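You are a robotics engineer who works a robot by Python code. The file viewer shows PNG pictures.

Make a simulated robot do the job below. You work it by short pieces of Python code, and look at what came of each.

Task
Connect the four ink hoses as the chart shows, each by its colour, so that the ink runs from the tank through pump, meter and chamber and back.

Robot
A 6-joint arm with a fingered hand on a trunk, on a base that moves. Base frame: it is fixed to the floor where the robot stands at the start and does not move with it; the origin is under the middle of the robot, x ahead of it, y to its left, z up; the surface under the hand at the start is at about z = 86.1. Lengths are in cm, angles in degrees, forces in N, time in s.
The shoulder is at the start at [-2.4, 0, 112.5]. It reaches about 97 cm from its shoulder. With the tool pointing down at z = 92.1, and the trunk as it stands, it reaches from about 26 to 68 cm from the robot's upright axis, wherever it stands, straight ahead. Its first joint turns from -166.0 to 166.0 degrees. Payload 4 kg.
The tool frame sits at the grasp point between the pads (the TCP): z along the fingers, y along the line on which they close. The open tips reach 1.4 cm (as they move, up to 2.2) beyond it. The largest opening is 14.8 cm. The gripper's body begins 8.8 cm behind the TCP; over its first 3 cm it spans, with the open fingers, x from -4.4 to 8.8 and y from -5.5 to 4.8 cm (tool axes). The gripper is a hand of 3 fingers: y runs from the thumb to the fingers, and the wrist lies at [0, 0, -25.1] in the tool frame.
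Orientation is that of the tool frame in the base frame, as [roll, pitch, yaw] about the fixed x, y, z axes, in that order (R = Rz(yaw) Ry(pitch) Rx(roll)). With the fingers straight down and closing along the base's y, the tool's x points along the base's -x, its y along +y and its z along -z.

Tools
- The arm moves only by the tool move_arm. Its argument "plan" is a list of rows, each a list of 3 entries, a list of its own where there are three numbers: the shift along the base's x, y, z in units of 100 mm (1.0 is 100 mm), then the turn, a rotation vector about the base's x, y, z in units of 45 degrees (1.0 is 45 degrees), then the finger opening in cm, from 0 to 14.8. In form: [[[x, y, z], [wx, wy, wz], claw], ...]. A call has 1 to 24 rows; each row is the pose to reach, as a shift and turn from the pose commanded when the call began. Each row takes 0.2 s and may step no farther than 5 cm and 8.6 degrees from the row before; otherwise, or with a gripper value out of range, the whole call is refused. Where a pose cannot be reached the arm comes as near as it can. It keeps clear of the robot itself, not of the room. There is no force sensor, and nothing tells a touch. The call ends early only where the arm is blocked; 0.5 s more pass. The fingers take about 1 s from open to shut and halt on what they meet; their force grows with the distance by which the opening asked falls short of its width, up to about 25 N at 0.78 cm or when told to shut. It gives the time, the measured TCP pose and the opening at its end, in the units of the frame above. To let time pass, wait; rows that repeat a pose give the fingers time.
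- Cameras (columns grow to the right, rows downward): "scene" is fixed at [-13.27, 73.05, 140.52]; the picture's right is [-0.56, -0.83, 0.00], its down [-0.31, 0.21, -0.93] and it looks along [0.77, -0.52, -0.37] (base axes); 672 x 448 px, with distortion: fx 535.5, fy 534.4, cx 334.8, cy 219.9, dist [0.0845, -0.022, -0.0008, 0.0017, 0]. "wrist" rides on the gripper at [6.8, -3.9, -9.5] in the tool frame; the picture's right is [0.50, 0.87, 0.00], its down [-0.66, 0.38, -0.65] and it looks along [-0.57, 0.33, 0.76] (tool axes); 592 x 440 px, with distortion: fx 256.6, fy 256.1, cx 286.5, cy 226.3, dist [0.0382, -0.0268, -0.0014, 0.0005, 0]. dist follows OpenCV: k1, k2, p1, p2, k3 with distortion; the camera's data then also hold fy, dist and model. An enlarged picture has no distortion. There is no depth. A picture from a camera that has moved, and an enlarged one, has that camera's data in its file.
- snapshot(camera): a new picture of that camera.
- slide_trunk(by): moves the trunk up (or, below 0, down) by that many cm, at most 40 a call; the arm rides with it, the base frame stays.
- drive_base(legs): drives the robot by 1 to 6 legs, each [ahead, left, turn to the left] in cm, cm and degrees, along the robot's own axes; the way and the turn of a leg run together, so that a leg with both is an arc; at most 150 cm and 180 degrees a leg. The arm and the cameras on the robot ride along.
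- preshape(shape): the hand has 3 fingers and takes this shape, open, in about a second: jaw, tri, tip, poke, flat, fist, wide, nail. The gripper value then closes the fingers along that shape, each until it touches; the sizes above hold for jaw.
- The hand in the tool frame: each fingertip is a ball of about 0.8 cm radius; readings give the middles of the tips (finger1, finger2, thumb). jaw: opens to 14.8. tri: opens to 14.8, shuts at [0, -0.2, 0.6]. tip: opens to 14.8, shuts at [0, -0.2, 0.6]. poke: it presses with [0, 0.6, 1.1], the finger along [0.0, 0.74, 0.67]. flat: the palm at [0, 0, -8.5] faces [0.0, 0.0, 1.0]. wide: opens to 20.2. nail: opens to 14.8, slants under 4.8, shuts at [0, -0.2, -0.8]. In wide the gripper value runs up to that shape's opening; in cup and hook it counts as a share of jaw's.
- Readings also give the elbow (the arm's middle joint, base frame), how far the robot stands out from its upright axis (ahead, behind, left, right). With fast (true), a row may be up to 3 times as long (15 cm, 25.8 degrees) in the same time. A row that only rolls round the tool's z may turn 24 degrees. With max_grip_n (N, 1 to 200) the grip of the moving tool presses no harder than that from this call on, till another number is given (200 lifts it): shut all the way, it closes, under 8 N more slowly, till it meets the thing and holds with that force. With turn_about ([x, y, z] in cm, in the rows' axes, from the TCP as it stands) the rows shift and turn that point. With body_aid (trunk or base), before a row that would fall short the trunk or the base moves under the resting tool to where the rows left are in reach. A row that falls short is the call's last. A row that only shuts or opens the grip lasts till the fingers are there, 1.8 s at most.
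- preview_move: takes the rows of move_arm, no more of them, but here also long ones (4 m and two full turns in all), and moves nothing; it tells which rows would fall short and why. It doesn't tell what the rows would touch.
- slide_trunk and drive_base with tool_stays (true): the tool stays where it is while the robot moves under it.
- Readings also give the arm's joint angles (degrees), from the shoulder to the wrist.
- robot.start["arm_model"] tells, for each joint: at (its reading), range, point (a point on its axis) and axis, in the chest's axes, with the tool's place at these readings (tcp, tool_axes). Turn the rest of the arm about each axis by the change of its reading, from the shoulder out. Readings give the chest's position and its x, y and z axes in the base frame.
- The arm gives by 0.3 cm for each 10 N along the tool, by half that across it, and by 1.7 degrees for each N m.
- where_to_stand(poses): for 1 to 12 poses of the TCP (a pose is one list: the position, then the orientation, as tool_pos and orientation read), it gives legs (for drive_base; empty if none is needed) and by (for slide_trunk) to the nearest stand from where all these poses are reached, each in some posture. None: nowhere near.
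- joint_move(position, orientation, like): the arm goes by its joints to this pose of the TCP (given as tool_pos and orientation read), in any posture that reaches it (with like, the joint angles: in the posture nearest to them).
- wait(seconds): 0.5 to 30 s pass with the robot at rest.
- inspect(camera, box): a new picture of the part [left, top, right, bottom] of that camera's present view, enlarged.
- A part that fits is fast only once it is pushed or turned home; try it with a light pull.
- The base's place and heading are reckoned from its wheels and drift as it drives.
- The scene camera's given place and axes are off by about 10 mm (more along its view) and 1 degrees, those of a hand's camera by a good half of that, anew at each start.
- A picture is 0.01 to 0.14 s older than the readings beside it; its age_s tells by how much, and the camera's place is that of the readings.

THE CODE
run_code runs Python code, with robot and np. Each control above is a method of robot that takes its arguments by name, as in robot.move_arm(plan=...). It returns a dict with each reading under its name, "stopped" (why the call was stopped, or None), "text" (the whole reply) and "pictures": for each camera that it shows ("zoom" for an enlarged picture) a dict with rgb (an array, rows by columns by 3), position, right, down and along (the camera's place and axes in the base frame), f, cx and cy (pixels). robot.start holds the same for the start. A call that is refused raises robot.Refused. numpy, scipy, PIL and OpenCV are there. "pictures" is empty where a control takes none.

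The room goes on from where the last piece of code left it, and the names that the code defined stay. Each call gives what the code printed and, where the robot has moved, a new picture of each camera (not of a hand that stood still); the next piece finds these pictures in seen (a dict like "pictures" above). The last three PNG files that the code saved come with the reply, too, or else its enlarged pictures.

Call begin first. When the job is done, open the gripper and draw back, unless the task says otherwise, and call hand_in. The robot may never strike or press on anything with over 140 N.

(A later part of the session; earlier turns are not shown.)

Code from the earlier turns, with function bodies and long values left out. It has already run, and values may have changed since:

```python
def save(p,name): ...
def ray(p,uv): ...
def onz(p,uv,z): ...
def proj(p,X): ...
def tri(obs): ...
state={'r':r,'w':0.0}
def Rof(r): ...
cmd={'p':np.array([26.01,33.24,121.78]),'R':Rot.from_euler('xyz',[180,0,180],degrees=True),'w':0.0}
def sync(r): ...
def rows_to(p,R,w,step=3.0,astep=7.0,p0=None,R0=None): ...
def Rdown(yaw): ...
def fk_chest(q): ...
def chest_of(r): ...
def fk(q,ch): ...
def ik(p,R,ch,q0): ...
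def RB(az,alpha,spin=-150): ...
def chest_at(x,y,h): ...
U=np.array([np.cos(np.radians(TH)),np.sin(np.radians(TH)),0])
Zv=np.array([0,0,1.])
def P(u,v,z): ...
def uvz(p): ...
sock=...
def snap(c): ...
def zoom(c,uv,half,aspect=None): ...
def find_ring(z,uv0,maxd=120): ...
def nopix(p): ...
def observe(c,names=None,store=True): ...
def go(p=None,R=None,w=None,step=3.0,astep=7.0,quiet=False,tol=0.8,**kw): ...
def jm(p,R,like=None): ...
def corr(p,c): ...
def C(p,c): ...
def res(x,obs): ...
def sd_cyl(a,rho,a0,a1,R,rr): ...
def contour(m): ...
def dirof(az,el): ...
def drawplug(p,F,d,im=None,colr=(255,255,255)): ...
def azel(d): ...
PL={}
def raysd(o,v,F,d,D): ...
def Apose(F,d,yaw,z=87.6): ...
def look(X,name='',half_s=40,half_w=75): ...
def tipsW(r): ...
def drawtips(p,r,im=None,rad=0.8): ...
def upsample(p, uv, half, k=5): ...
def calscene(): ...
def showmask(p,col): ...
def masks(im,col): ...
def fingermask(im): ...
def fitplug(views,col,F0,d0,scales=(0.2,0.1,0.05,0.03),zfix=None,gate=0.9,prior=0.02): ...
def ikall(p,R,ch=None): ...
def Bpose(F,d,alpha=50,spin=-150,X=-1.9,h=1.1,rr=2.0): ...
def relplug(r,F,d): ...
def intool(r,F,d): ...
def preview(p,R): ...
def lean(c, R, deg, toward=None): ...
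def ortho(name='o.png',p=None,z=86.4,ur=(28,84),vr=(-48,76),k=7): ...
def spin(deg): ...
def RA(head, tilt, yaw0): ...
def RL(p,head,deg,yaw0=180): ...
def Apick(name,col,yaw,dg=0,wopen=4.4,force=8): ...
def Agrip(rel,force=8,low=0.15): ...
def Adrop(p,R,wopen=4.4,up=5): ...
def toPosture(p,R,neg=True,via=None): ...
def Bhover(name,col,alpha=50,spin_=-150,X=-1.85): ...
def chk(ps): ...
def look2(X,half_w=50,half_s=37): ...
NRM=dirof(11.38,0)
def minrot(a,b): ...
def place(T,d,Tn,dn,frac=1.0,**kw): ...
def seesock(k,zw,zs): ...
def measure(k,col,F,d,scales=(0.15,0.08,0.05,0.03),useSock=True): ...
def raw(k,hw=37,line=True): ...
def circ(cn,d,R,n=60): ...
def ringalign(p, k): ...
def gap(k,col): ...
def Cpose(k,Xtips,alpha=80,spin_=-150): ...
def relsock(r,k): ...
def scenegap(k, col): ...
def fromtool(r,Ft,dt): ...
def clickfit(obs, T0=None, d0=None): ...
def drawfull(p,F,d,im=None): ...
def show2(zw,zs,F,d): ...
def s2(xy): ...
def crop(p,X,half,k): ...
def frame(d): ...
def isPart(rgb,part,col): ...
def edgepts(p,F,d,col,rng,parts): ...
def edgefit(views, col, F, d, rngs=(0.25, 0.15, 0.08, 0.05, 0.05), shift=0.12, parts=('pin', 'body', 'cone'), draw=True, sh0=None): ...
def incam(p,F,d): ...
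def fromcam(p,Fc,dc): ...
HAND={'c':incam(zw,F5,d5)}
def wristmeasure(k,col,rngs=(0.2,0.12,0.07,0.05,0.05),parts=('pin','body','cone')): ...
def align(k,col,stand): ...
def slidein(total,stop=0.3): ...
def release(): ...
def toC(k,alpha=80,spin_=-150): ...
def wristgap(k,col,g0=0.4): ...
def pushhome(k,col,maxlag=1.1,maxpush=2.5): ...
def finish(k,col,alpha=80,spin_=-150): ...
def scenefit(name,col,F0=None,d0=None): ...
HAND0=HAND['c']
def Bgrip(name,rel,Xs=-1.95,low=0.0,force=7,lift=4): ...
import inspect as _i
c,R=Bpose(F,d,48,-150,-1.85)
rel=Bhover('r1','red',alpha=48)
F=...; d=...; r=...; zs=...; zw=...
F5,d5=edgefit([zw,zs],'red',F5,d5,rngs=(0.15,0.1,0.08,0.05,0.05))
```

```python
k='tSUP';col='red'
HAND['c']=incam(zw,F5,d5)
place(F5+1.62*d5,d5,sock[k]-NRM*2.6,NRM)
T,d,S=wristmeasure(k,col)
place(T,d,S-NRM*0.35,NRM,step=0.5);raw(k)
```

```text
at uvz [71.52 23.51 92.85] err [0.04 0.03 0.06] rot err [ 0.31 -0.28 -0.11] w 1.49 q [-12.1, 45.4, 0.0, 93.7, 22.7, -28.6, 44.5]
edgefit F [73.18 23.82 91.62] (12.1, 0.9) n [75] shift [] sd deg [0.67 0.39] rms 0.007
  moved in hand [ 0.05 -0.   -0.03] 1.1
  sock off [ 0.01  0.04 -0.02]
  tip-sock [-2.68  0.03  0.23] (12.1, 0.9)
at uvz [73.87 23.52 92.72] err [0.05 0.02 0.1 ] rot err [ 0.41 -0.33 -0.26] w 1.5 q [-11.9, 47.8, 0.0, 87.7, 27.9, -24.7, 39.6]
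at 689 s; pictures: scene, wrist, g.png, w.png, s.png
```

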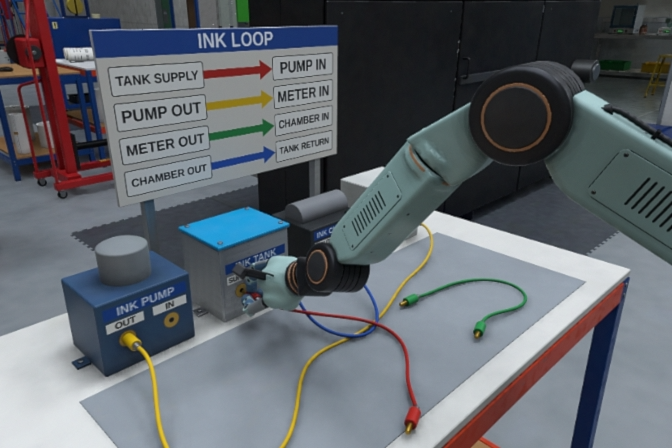

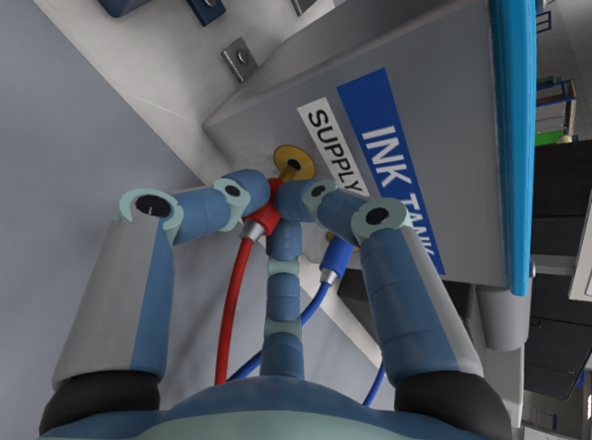

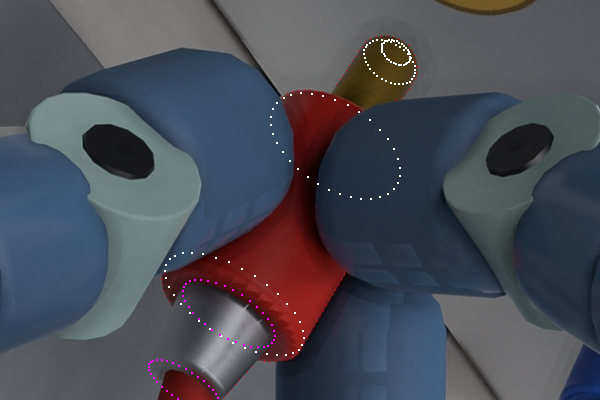

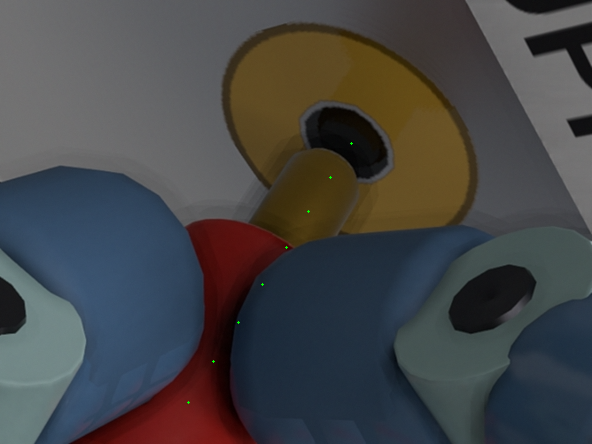

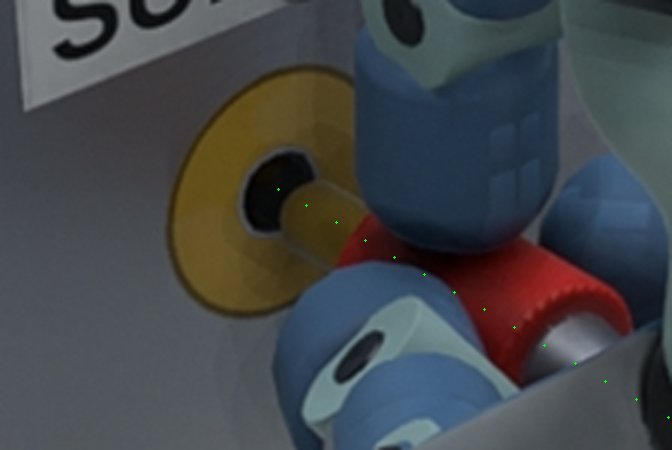

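```python
go(cmd['p']+Zv*0.08,quiet=True)
slidein(1.55);raw(k,line=False)
```

```text
at uvz [74.35 23.64 92.76] err [-0.28  0.14  0.06] rot err [ 0.25 -0.36 -0.41] w 1.59 q [-11.9, 48.3, 0.0, 86.1, 29.0, -23.6, 38.3]
at uvz [74.47 23.53 92.69] err [-0.41  0.03 -0.01] rot err [ 0.34 -0.26 -0.36] w 1.63 q [-11.8, 48.5, 0.0, 85.8, 29.1, -23.3, 38.2]
pushed 1.05 lag 0.40876662566287375 [[0.3, 0.04, 0.24], [-1.42, 0.77, 0.55], [0.03, -1.57, 0.55]]
at 692 s; pictures: scene, wrist, w.png, s.png
```

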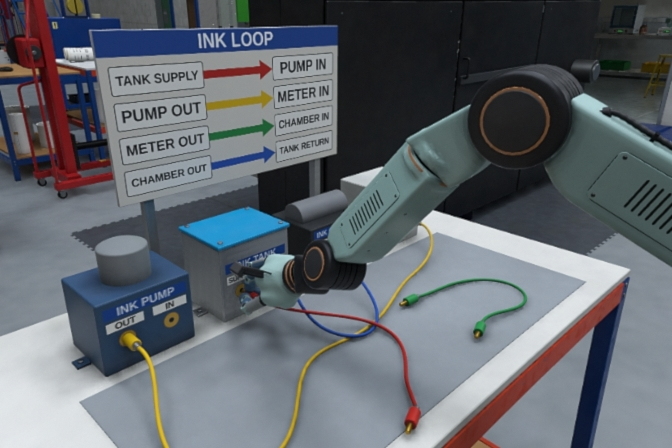

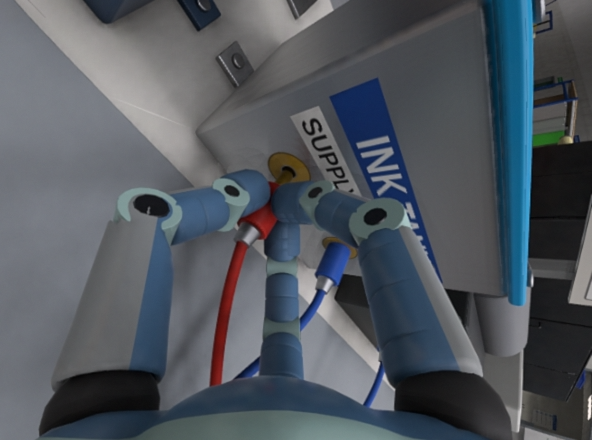

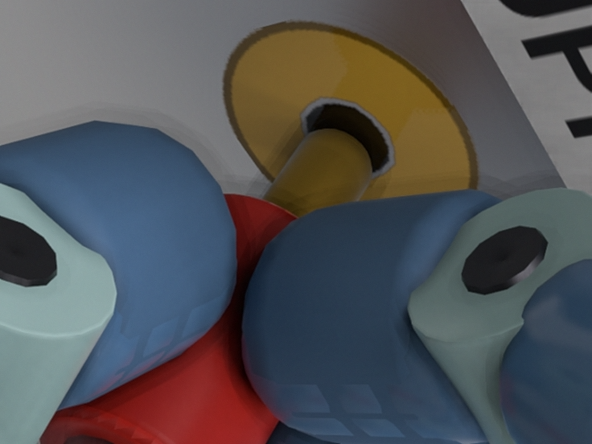

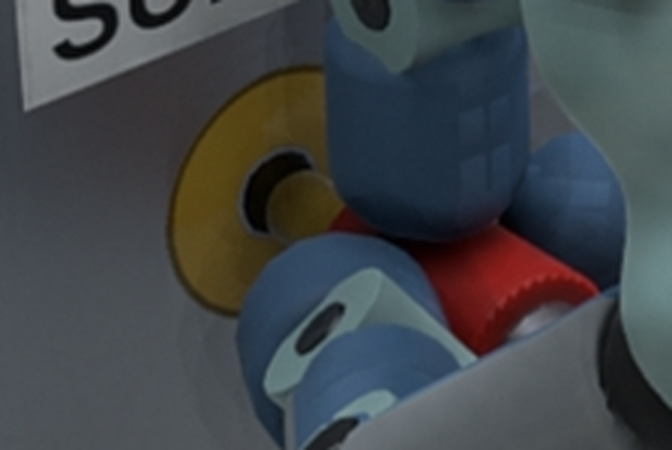

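```python
w=C(snap('wrist'),'wrist');F,d=fromcam(w,*HAND['c'])
zw,zs=look2(F-0.8*d,half_w=48)
F6,d6=edgefit([zw,zs],'red',F-0.3*d,d,rngs=(0.25,0.15,0.1,0.08,0.05,0.05))
T=F6+1.62*d6;S=sock[k];print(np.array([(T-S)@NRM,(T-S)@np.cross(Zv,NRM),(T-S)[2]]),azel(d6))
show2(zw,zs,F6,d6)
print(uvz(zw['position']-S),uvz(zs['position']-S),uvz(S),{kk:uvz(v) for kk,v in sock.items()})
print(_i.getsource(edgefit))
```

```text
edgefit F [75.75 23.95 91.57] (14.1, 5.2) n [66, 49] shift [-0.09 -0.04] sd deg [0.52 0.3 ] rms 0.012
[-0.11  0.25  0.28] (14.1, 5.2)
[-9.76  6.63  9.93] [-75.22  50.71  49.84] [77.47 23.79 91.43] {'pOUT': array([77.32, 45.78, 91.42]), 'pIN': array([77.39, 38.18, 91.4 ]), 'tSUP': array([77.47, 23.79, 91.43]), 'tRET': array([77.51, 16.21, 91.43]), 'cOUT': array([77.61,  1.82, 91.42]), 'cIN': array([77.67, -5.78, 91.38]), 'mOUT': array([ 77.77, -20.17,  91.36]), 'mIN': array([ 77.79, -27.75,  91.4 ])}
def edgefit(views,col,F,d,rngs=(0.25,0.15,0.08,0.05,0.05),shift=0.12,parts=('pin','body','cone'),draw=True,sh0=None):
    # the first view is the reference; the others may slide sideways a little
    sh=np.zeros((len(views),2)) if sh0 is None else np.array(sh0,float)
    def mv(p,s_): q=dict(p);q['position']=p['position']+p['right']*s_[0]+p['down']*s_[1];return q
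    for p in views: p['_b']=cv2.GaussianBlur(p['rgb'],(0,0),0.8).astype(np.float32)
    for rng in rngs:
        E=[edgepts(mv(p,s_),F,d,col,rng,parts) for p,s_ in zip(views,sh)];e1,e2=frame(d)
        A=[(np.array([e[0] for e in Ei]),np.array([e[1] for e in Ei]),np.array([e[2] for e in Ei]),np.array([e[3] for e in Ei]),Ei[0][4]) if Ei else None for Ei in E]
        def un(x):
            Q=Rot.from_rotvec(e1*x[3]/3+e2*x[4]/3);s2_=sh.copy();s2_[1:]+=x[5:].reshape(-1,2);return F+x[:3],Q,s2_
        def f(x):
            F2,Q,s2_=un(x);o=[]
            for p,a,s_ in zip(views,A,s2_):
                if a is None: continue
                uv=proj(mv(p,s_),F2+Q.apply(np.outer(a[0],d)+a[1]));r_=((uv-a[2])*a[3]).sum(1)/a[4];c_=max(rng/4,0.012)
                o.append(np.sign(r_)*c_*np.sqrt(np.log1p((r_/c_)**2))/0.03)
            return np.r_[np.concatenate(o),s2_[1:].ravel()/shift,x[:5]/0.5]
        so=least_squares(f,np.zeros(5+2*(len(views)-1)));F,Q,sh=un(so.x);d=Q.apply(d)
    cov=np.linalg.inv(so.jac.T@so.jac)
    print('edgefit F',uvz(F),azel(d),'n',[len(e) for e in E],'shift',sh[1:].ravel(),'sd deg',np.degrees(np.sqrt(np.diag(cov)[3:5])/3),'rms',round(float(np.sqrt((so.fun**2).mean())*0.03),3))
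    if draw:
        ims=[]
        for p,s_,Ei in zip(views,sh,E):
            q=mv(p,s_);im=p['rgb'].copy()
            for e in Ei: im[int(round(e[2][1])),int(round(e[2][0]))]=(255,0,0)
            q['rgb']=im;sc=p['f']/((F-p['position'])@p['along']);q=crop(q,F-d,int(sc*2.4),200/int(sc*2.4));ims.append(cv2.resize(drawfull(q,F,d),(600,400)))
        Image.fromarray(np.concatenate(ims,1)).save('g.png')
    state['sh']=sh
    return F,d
at 692 s; pictures: g.png, w.png, s.png
```

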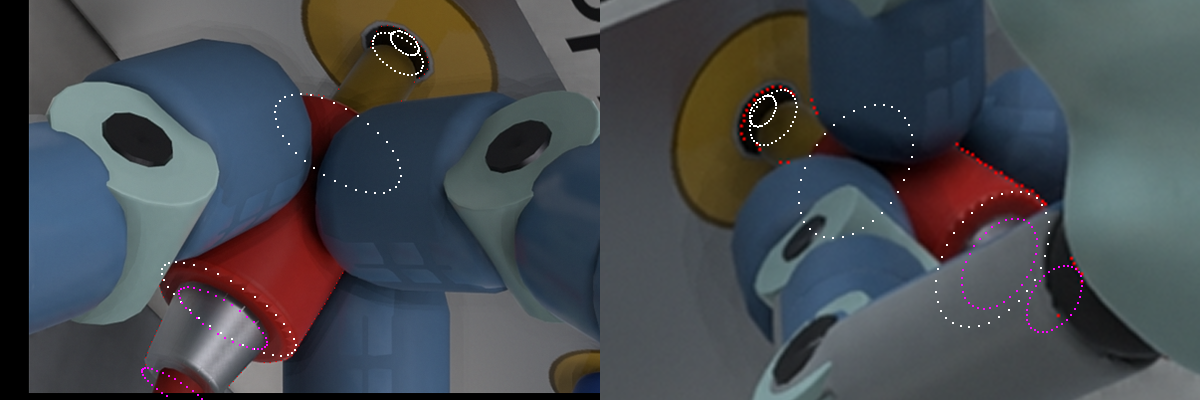

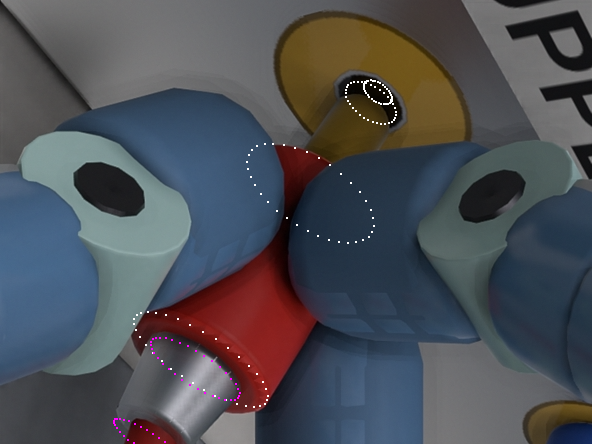

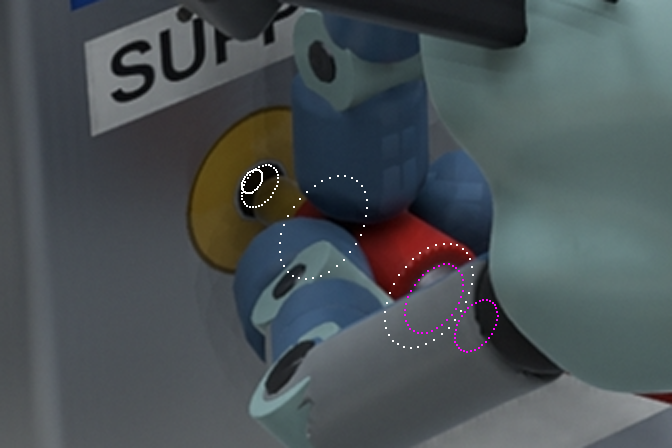

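```python
r=go(cmd['p']-NRM*2.4,step=0.6)
print(r['width'],r['fingertips'])
w=C(snap('wrist'),'wrist');F,d=fromcam(w,*HAND['c'])
zw,zs=look2(F-0.8*d,half_w=48);F,d=fromcam(zw,*HAND['c'])
show2(zw,zs,F,d);print(relplug(r,F,d))
```

```text
at uvz [72.42 23.48 92.65] err [-0.06 -0.01 -0.05] rot err [ 0.03 -0.16 -0.31] w 1.54 q [-12.2, 46.3, 0.0, 90.9, 27.3, -26.2, 40.3]
1.54 [[0.54, 0.3, 0.45], [-1.33, 0.9, 0.65], [0.03, -1.57, 0.55]]
[[-0.98 -0.28  1.52]
 [-1.51 -1.72  0.28]
 [-1.57  1.1   0.29]]
at 694 s; pictures: scene, wrist, w.png, s.png
```

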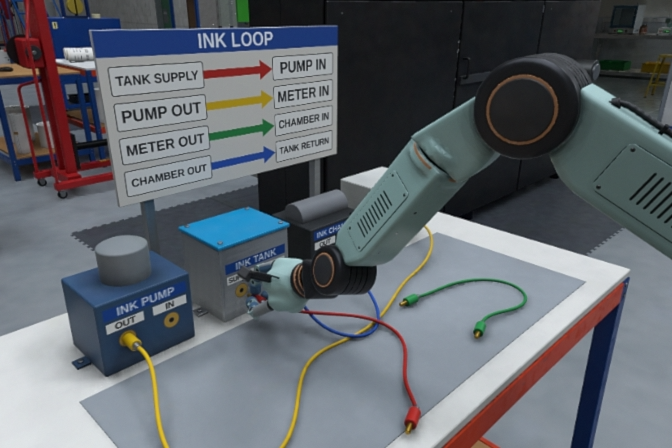

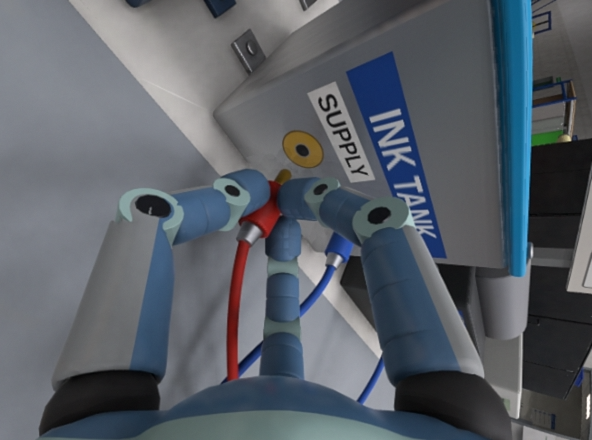

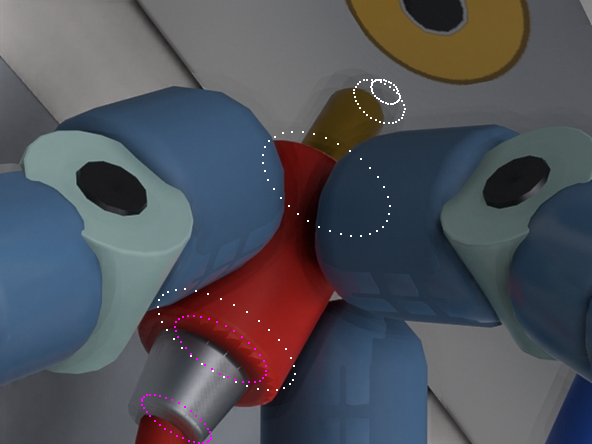

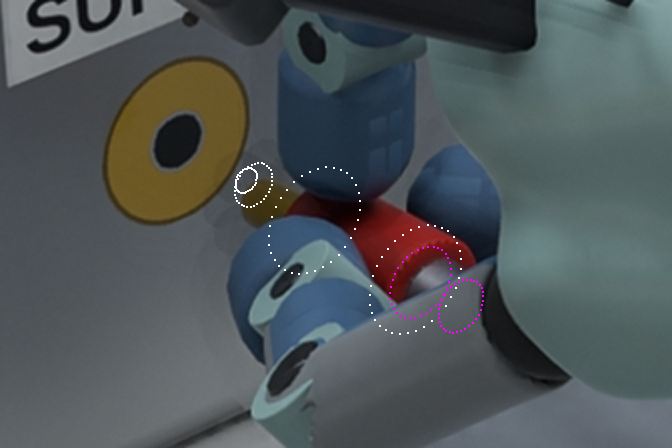

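```python
cw,cs=state['views'];S=sock[k];L=np.cross(Zv,NRM)
def onface(p,uv):
    d_=ray(p,uv)[0];t=((S-p['position'])@NRM)/(d_@NRM);X=p['position']+t*d_-S;return np.array([X@L,X[2]])
print('wrist',onface(cw,(344,151)),onface(cw,(348,141)))
print('scene',onface(cs,((289+.5)/3-.5+224,(203+.5)/3-.5+149)),onface(cs,((279+.5)/3-.5+224,(190+.5)/3-.5+149)))
F5,d5=clickfit([(zw,(362,104),(162,428)),(zs,s2((252,198)),None)],F+1.61*d,d)
print(relplug(r,F5,d5))
F6,d6=edgefit([zw],'red',F5,d5,rngs=(0.15,0.1,0.08,0.05,0.05));print(relplug(r,F6,d6))
F6,d6=edgefit([zw,zs],'red',F5,d5,rngs=(0.15,0.1,0.08,0.05,0.05));print(relplug(r,F6,d6))
show2(zw,zs,F6,d6)
print('HAND0',relplug(r,*fromcam(zw,*HAND0)))
```

```text
wrist [-0.11 -0.19] [ 0.   -0.06]
scene [-0.13 -0.22] [-0.02 -0.02]
click [75.44 23.84 91.24] (10.0, -3.9) [-0.   -0.02  0.   -0.    0.02 -0.  ]
[[-0.7  -0.4   1.6 ]
 [-1.2  -1.85  0.36]
 [-1.33  0.97  0.37]]
edgefit F [73.92 23.78 91.21] (11.0, -2.7) n [85] shift [] sd deg [0.64 0.34] rms 0.008
[[-0.79 -0.29  1.74]
 [-1.31 -1.74  0.5 ]
 [-1.39  1.08  0.51]]
edgefit F [73.91 23.78 91.21] (10.9, -2.8) n [85, 58] shift [-0.03  0.02] sd deg [0.49 0.29] rms 0.01
[[-0.79 -0.3   1.74]
 [-1.31 -1.74  0.5 ]
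 [-1.39  1.08  0.5 ]]
HAND0 [[-1.32 -0.23  1.3 ]
 [-1.76 -1.71  0.06]
 [-2.01  1.1   0.06]]
at 694 s; pictures: g.png, w.png, s.png
```

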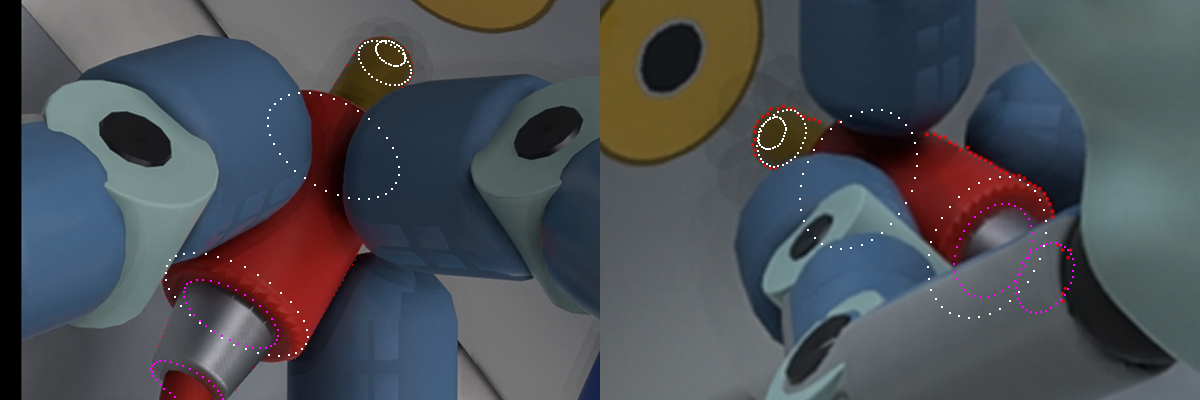

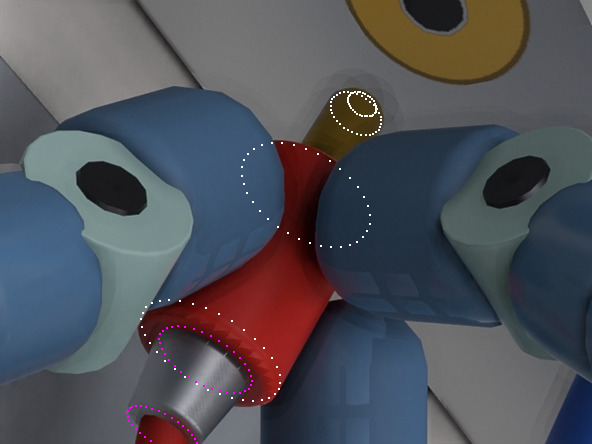

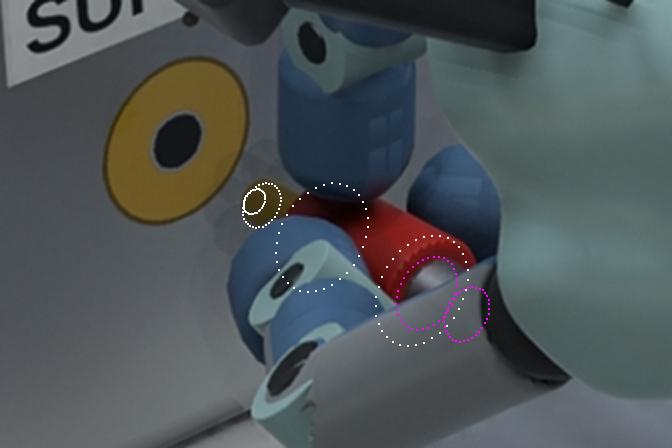

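```python
HAND['c']=incam(zw,F6,d6)
S=sock[k]+np.array([0,0,-0.02])
place(F6+1.62*d6,d6,S-NRM*0.4+L*0.07+Zv*0.10,NRM,step=0.6);raw(k)
```

```text
at uvz [73.92 23.52 93.03] err [-0.03 -0.03  0.1 ] rot err [ 0.01 -0.12 -0.28] w 1.55 q [-11.9, 48.1, 0.0, 88.5, 24.4, -28.0, 42.4]
at 695 s; pictures: scene, wrist, w.png, s.png
```

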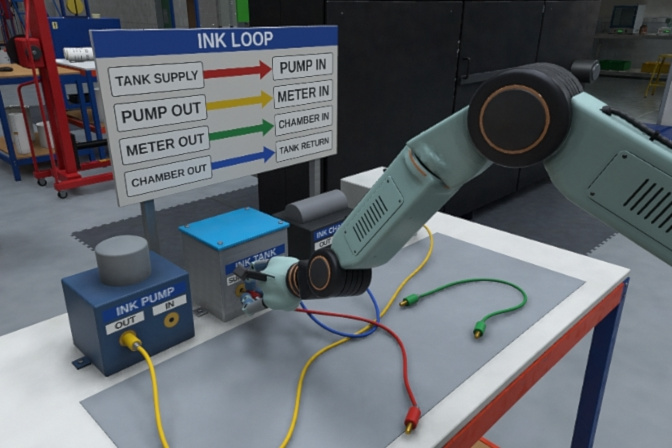

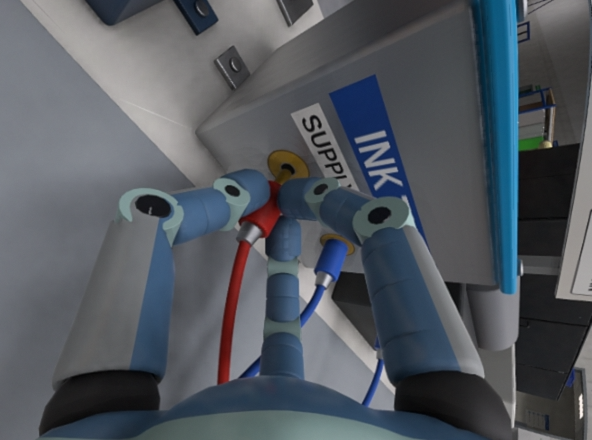

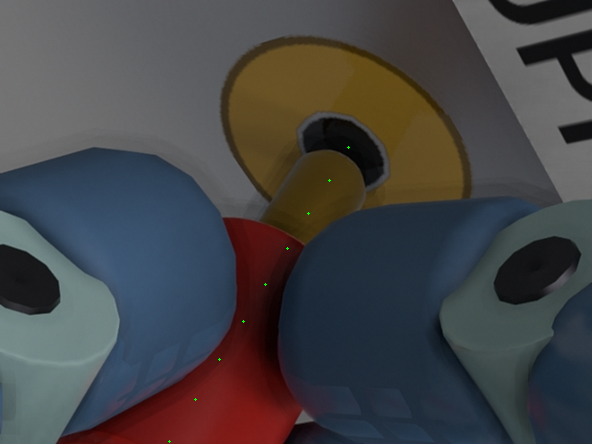

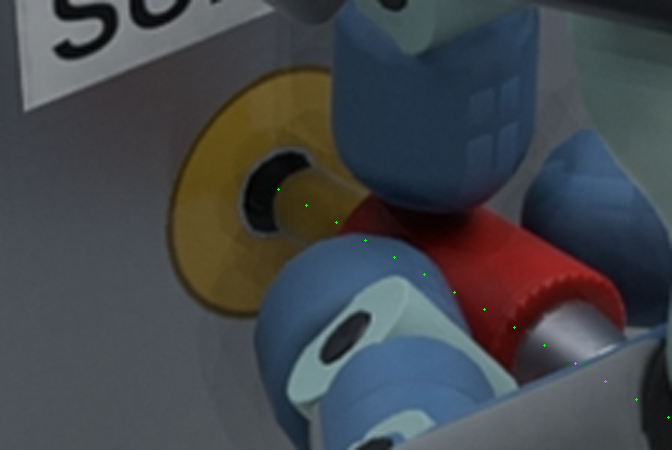

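```python
slidein(1.55);raw(k,line=False)
```

```text
at uvz [74.64 23.67 93.  ] err [-0.11  0.12  0.07] rot err [ 0.01 -0.12 -0.28] w 1.53 q [-11.8, 48.9, 0.0, 86.7, 25.0, -27.0, 41.6]
at uvz [74.86 23.63 93.13] err [-0.13  0.08  0.2 ] rot err [-0.07 -0.06 -0.28] w 1.51 q [-11.8, 49.1, 0.0, 86.0, 25.4, -26.5, 41.1]
at uvz [75.16 23.59 92.89] err [-0.09  0.04 -0.04] rot err [ 0.05 -0.07 -0.11] w 1.34 q [-11.7, 49.3, 0.0, 85.3, 25.5, -26.1, 41.0]
at uvz [75.53 23.62 93.1 ] err [0.03 0.07 0.17] rot err [ 0.01 -0.12 -0.18] w 1.24 q [-11.6, 49.6, 0.0, 84.8, 25.8, -25.9, 40.7]
pushed 1.55 lag -0.026950390816849083 [[0.07, 0.06, 0.11], [-0.92, 0.65, 0.38], [-0.03, -1.27, 0.39]]
at 699 s; pictures: scene, wrist, w.png, s.png
```

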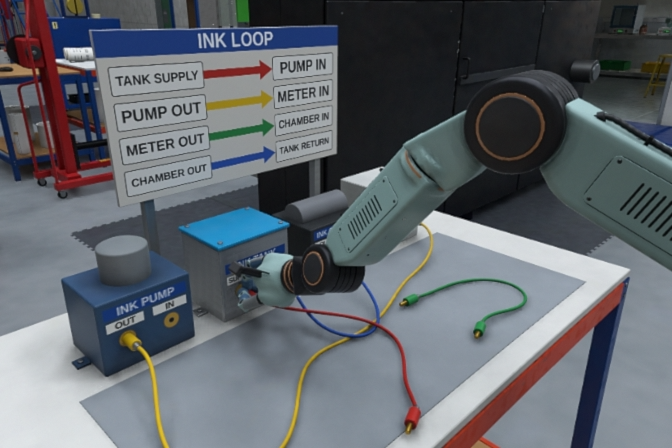

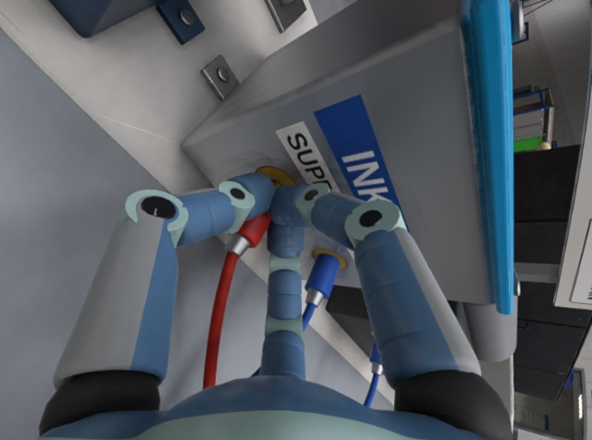

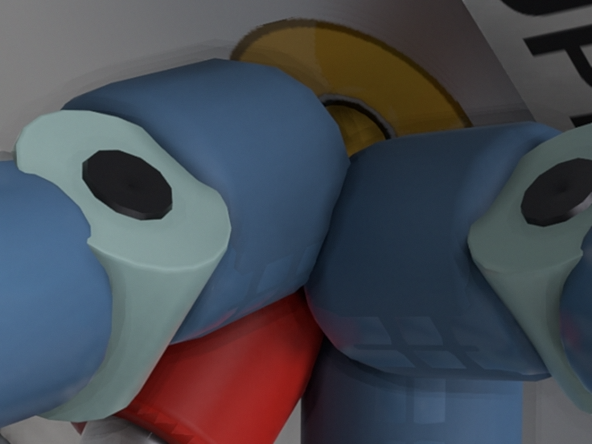

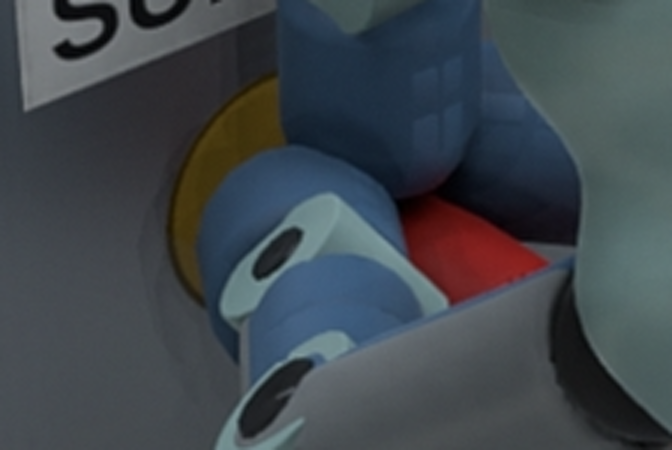

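```python
zw,zs=look2(sock[k]-NRM*2.2-Zv*0.3,half_w=60)
F=sock[k]-NRM*1.2;show2(zw,zs,F,NRM);print(relsock(state['r'],k))
```

```text
[[-1.81 -0.18  1.69]
 [-1.84 -1.19  1.07]
 [-1.91  0.92  0.9 ]]
at 699 s; pictures: w.png, s.png
```

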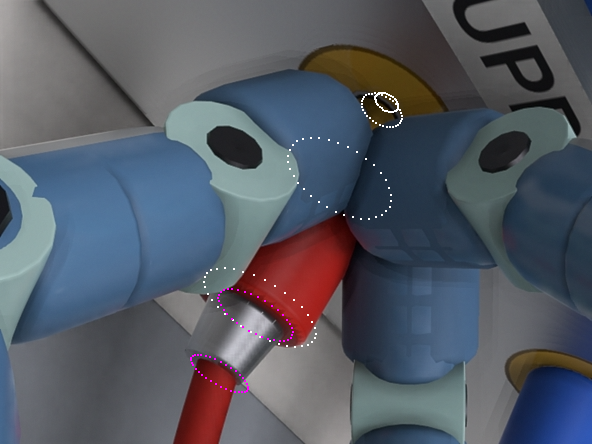

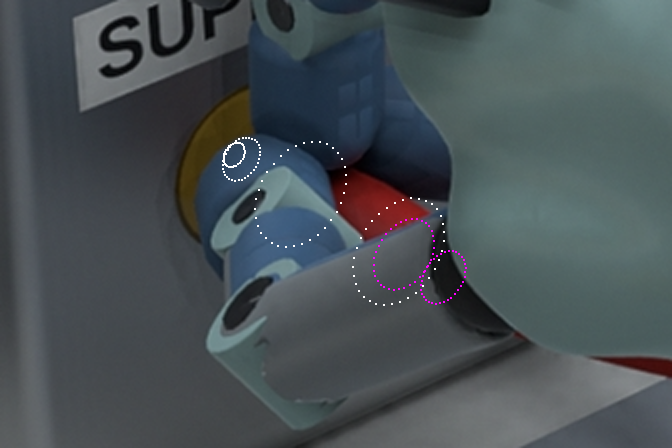

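```python
r=go(w=2.2,quiet=True);r=go(quiet=True)
release();print(scenegap(k,col));raw(k,hw=60)
```

```text
at uvz [72.22 23.6  93.53] err [-0.08  0.07  0.  ] rot err [ 0.05 -0.07 -0.11] w 4.0 q [-12.3, 45.8, 0.0, 92.7, 23.7, -29.8, 43.6]
(np.float64(1.28), 50.0)
at 704 s; pictures: scene, wrist, w.png, s.png
```

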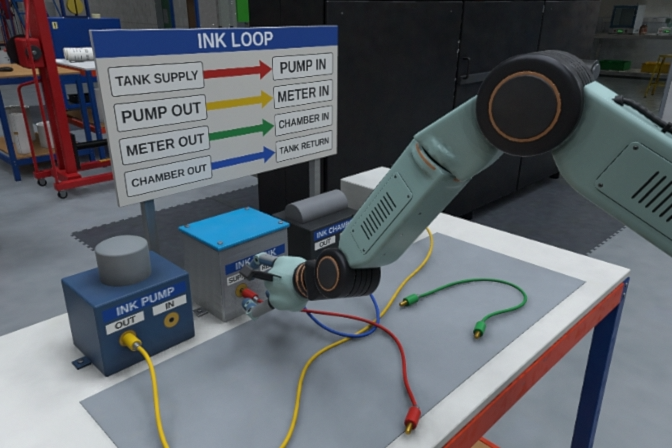

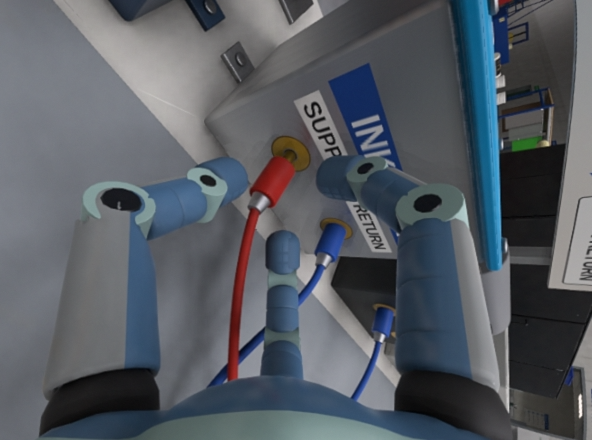

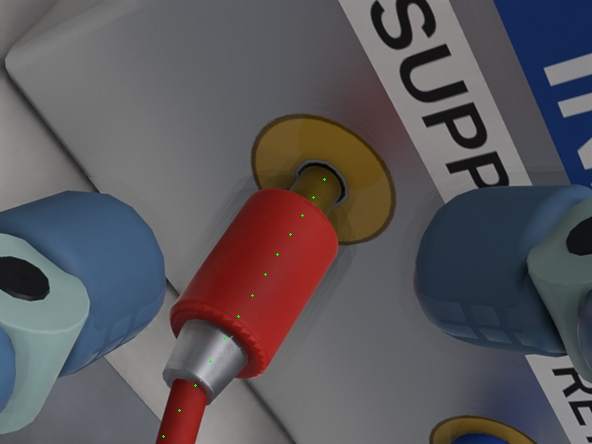

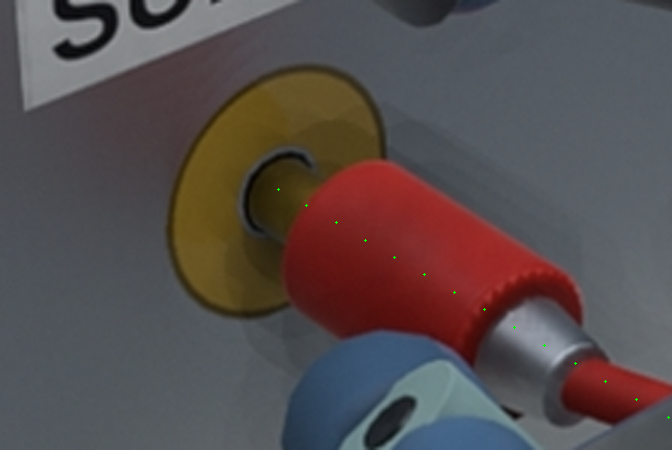

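```python
toC(k)
go(cmd['p']-NRM*0.8,step=0.4,quiet=True)
pushhome(k,col,maxlag=1.05,maxpush=3.2)
```

```text
[72.48 23.76 91.52] [-12.54  55.51   0.    93.37  14.21 -57.31  52.63] 0.0
at uvz [72.53 23.87 91.32] err [ 0.05  0.11 -0.2 ] rot err [ 0.15 -0.11 -0.35] w 4.03 q [-12.6, 55.8, 0.0, 93.1, 14.4, -57.5, 52.7]
[[-3.88  0.02  2.59]
 [-4.57 -2.27 -1.54]
 [-4.58  2.52 -1.61]]
0.01 [[-5.37  0.09  0.39]
 [-5.43 -0.89 -0.58]
 [-5.41  0.83 -0.62]]
0.3 err [-0.34  0.16  0.1 ] tips [-5.28 -5.35 -5.32] 0.01 (np.float64(0.4), 35.0)
0.6 err [-0.57  0.05 -0.15] tips [-5.21 -5.27 -5.25] 0.01 (np.float64(0.46), 37.0)
0.9 err [-0.33  0.12  0.05] tips [-4.66 -4.73 -4.71] 0.01 (np.float64(0.74), 48.0)
1.2 err [-0.58  0.14  0.01] tips [-4.62 -4.68 -4.66] 0.01 (np.float64(0.74), 45.0)
1.4 err [-0.83 -0.   -0.05] tips [-4.67 -4.74 -4.71] 0.01 (np.float64(0.74), 47.0)
1.6 err [-0.99 -0.03 -0.09] tips [-4.62 -4.69 -4.66] 0.01 (np.float64(0.74), 45.0)
1.8 err [-1.   -0.01  0.14] tips [-4.43 -4.5  -4.47] 0.01 (np.float64(0.7), 45.0)
2.0 err [-1.15  0.    0.12] tips [-4.39 -4.46 -4.43] 0.01 (np.float64(0.66), 45.0)
at 715 s; pictures: scene, wrist, w.png, s.png
```

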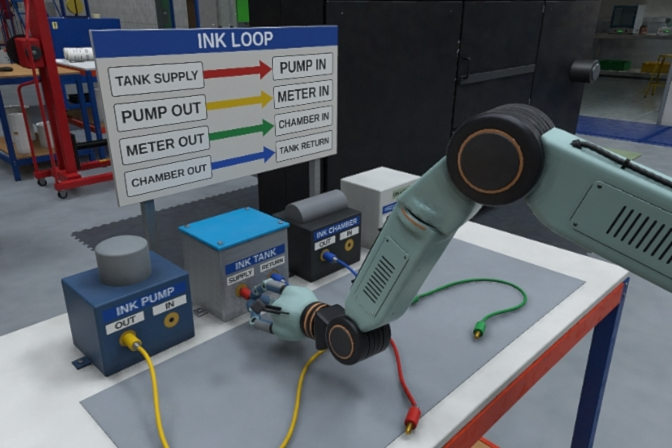

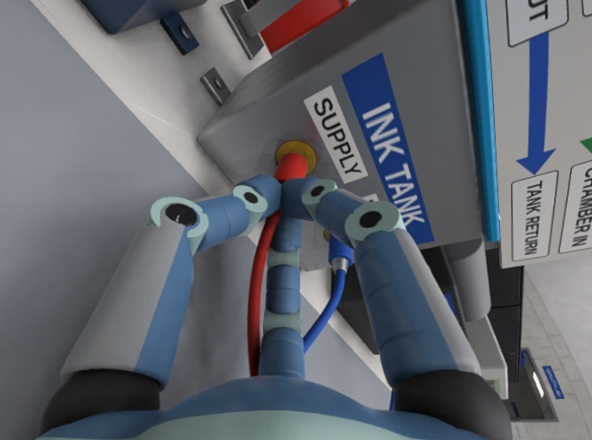

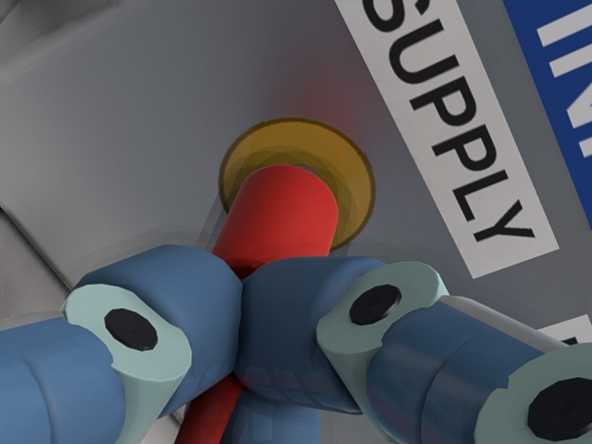

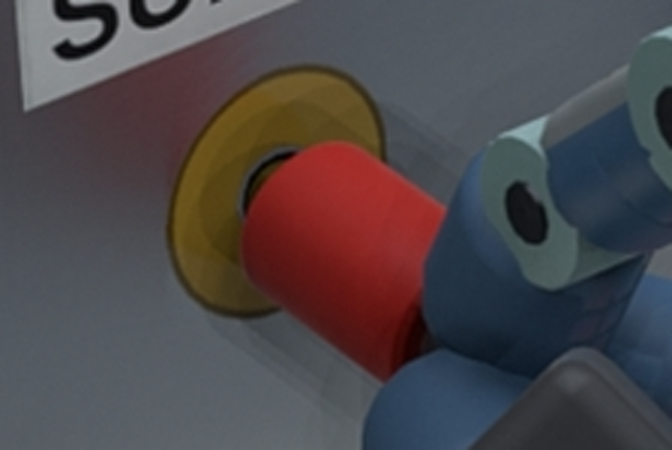

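```python
print(relsock(state['r'],k))
r=go(cmd['p']-NRM*1.15,step=0.4,tol=1.8,quiet=True)
r=go(w=3.0,quiet=True);r=go(quiet=True);print(relsock(r,k),scenegap(k,col))
raw(k,hw=60)
```

```text
[[-4.39 -0.07  0.64]
 [-4.46 -1.04 -0.34]
 [-4.43  0.68 -0.37]]
[[-3.97 -0.06  2.21]
 [-4.66 -1.98 -1.16]
 [-4.62  2.02 -1.14]] (np.float64(0.62), 55.0)
at 718 s; pictures: scene, wrist, w.png, s.png
```

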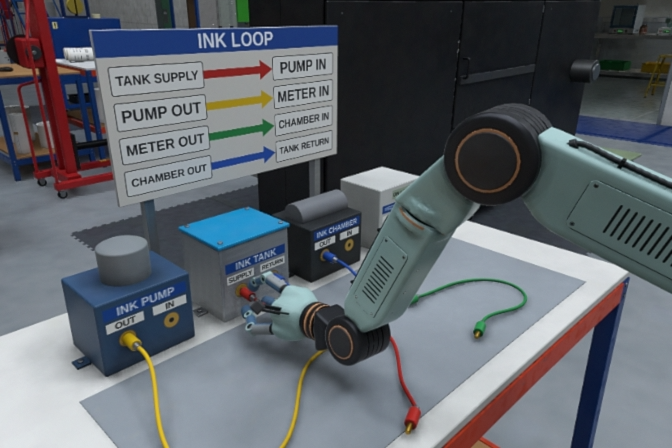

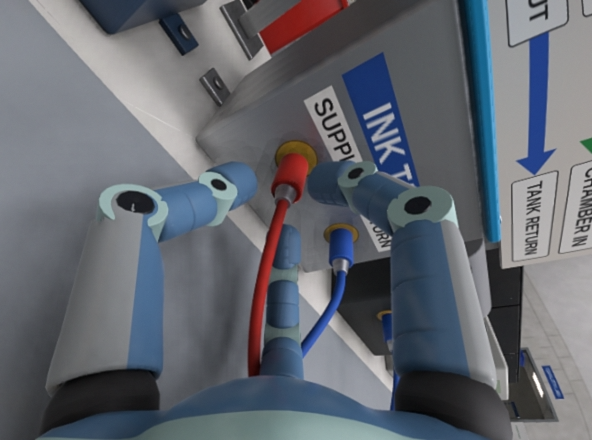

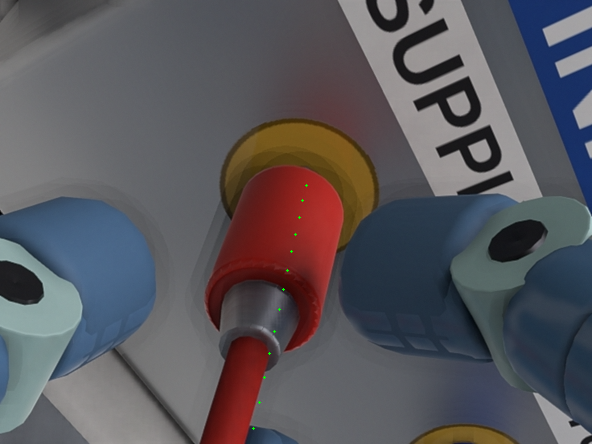

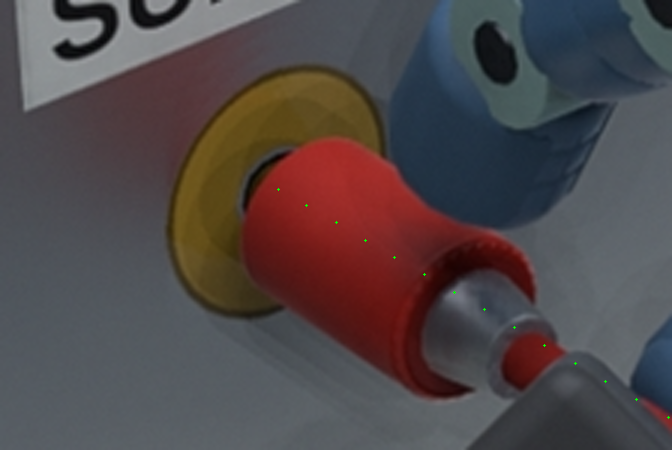

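```python
r=go(cmd['p']+NRM*0.3-Zv*0.25,step=0.2,quiet=True)
r=go(w=0,max_grip_n=12,quiet=True);r=robot.wait(seconds=0.6);print(r['width'],relsock(r,k))
r=go(cmd['p']+Zv*0.25,step=0.15,quiet=True);print(r['width'],relsock(r,k),scenegap(k,col))
raw(k,hw=60)
```

```text
0.15 [[-4.02  0.09  1.12]
 [-4.38 -0.88 -0.7 ]
 [-4.29  0.77 -0.59]]
0.16 [[-4.01 -0.04  1.09]
 [-4.32 -0.94 -0.47]
 [-4.23  0.71 -0.36]] (np.float64(0.54), 61.0)
at 721 s; pictures: scene, wrist, w.png, s.png
```

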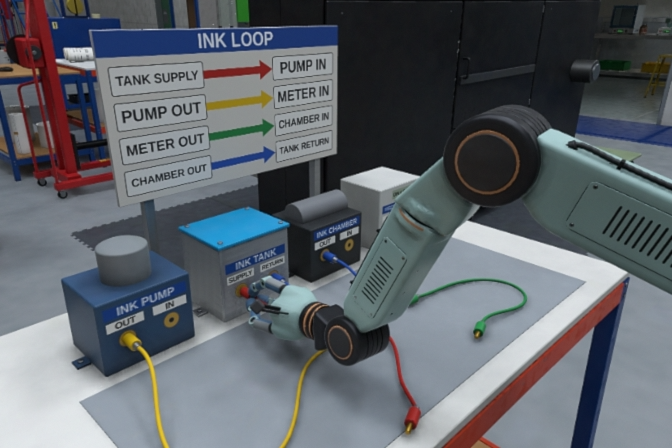

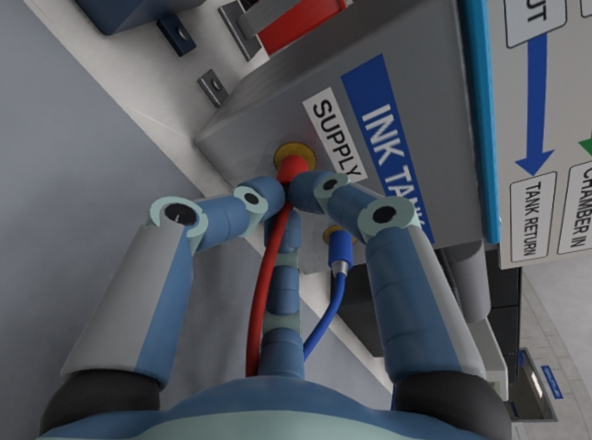

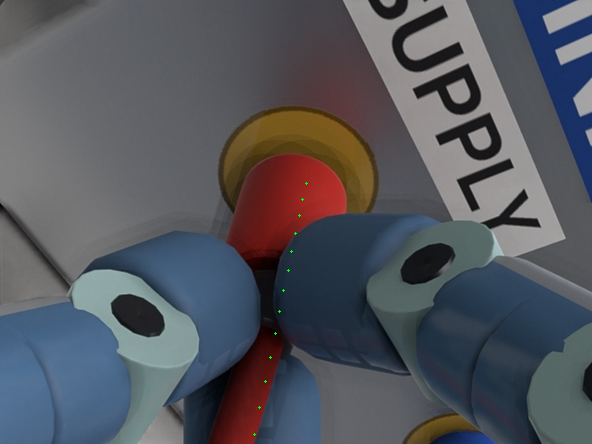

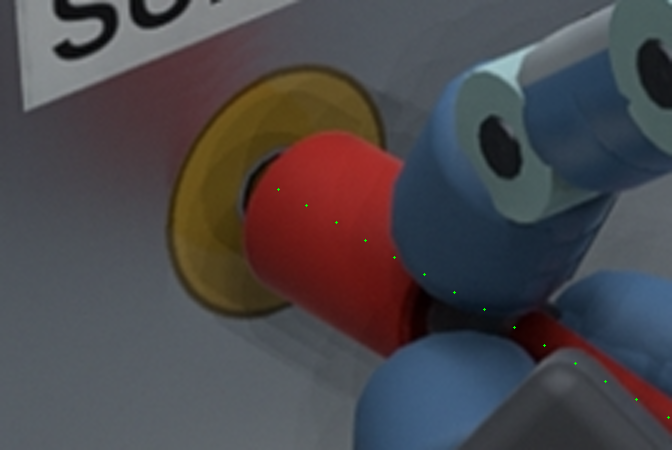

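```python
def pushon(k,col,maxlag=1.1,maxpush=2.0):
    done=0
    while done<maxpush:
        r=go(cmd['p']+NRM*0.2,step=0.15,tol=2,quiet=True);done+=0.2
        e=np.array(r['tool_pos'])-cmd['p'];g=scenegap(k,col);print(round(done,2),'err',uvz(e),'tips',relsock(r,k)[:,0],r['width'],g)
        if -e@NRM>maxlag or np.hypot(*uvz(e)[1:])>0.4: break
    state['lag']=-e@NRM
    raw(k,hw=60,line=False)
pushon(k,col,1.05)
```

```text
0.2 err [-0.23  0.07  0.06] tips [-3.97 -4.33 -4.19] 0.16 (np.float64(0.52), 61.0)
0.4 err [-0.45  0.17  0.15] tips [-4.   -4.35 -4.21] 0.17 (np.float64(0.42), 55.0)
0.6 err [-0.58  0.08  0.21] tips [-3.93 -4.29 -4.15] 0.21 (np.float64(0.38), 44.0)
0.8 err [-0.73  0.09  0.2 ] tips [-3.88 -4.23 -4.09] 0.22 (np.float64(0.32), 40.0)
1.0 err [-0.52  0.09  0.16] tips [-3.47 -3.82 -3.69] 0.22 (np.float64(0.04), 38.0)
1.2 err [-0.7   0.1   0.15] tips [-3.45 -3.8  -3.67] 0.19 (np.float64(-0.04), 41.0)
1.4 err [-0.88  0.09  0.16] tips [-3.45 -3.78 -3.65] 0.22 (np.float64(-0.06), 39.0)
1.6 err [-1.06  0.12  0.11] tips [-3.42 -3.76 -3.62] 0.23 (np.float64(-0.06), 39.0)
at 727 s; pictures: scene, wrist, w.png, s.png
```

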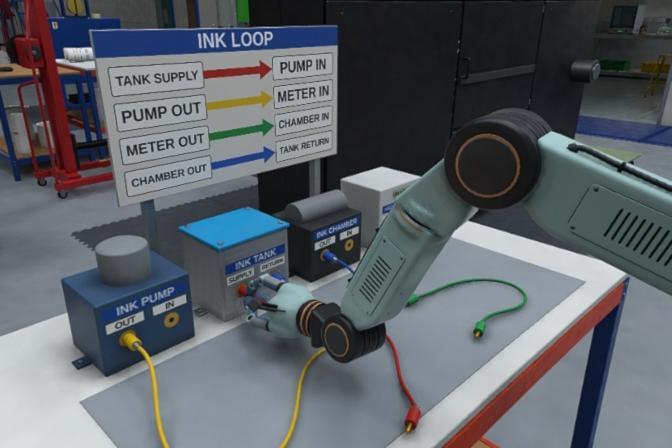

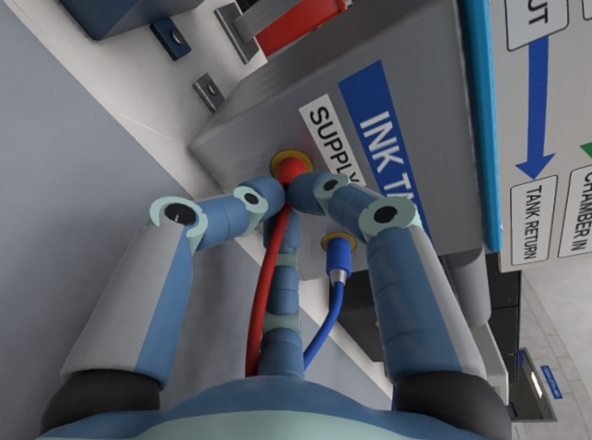

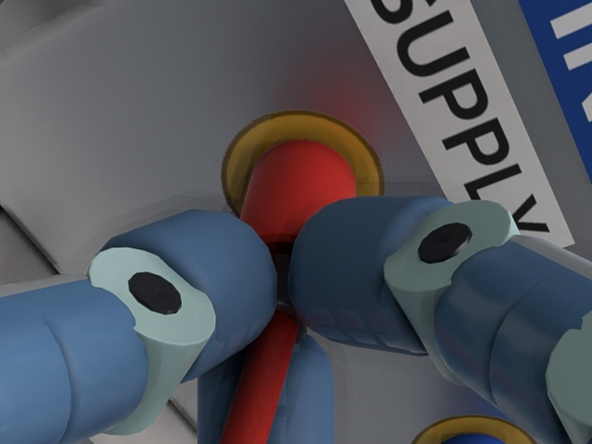

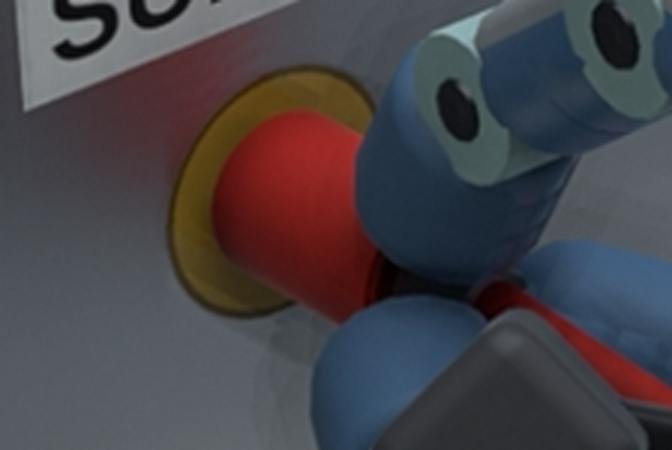

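```python
finish(k,col)
scenefit('r2','red');ortho()
```

```text
gap (np.float64(-0.02), 38.0)
grip 1.31 -1.9216372641438528
pull: tips moved -0.032434039046534524
gap (np.float64(-0.02), 41.0)
at uvz [ 69.7   23.75 102.74] err [-0.18  0.01  0.22] rot err [ 0.2  -0.29 -0.2 ] w 4.64 q [-13.5, 39.4, 0.0, 104.4, 16.4, -52.8, 50.5]
r2 [36.7  24.79 86.98] (124.5, -0.5) (254, 0.028)
at 738 s; pictures: scene, wrist, s.png, r2.png, o.png
```

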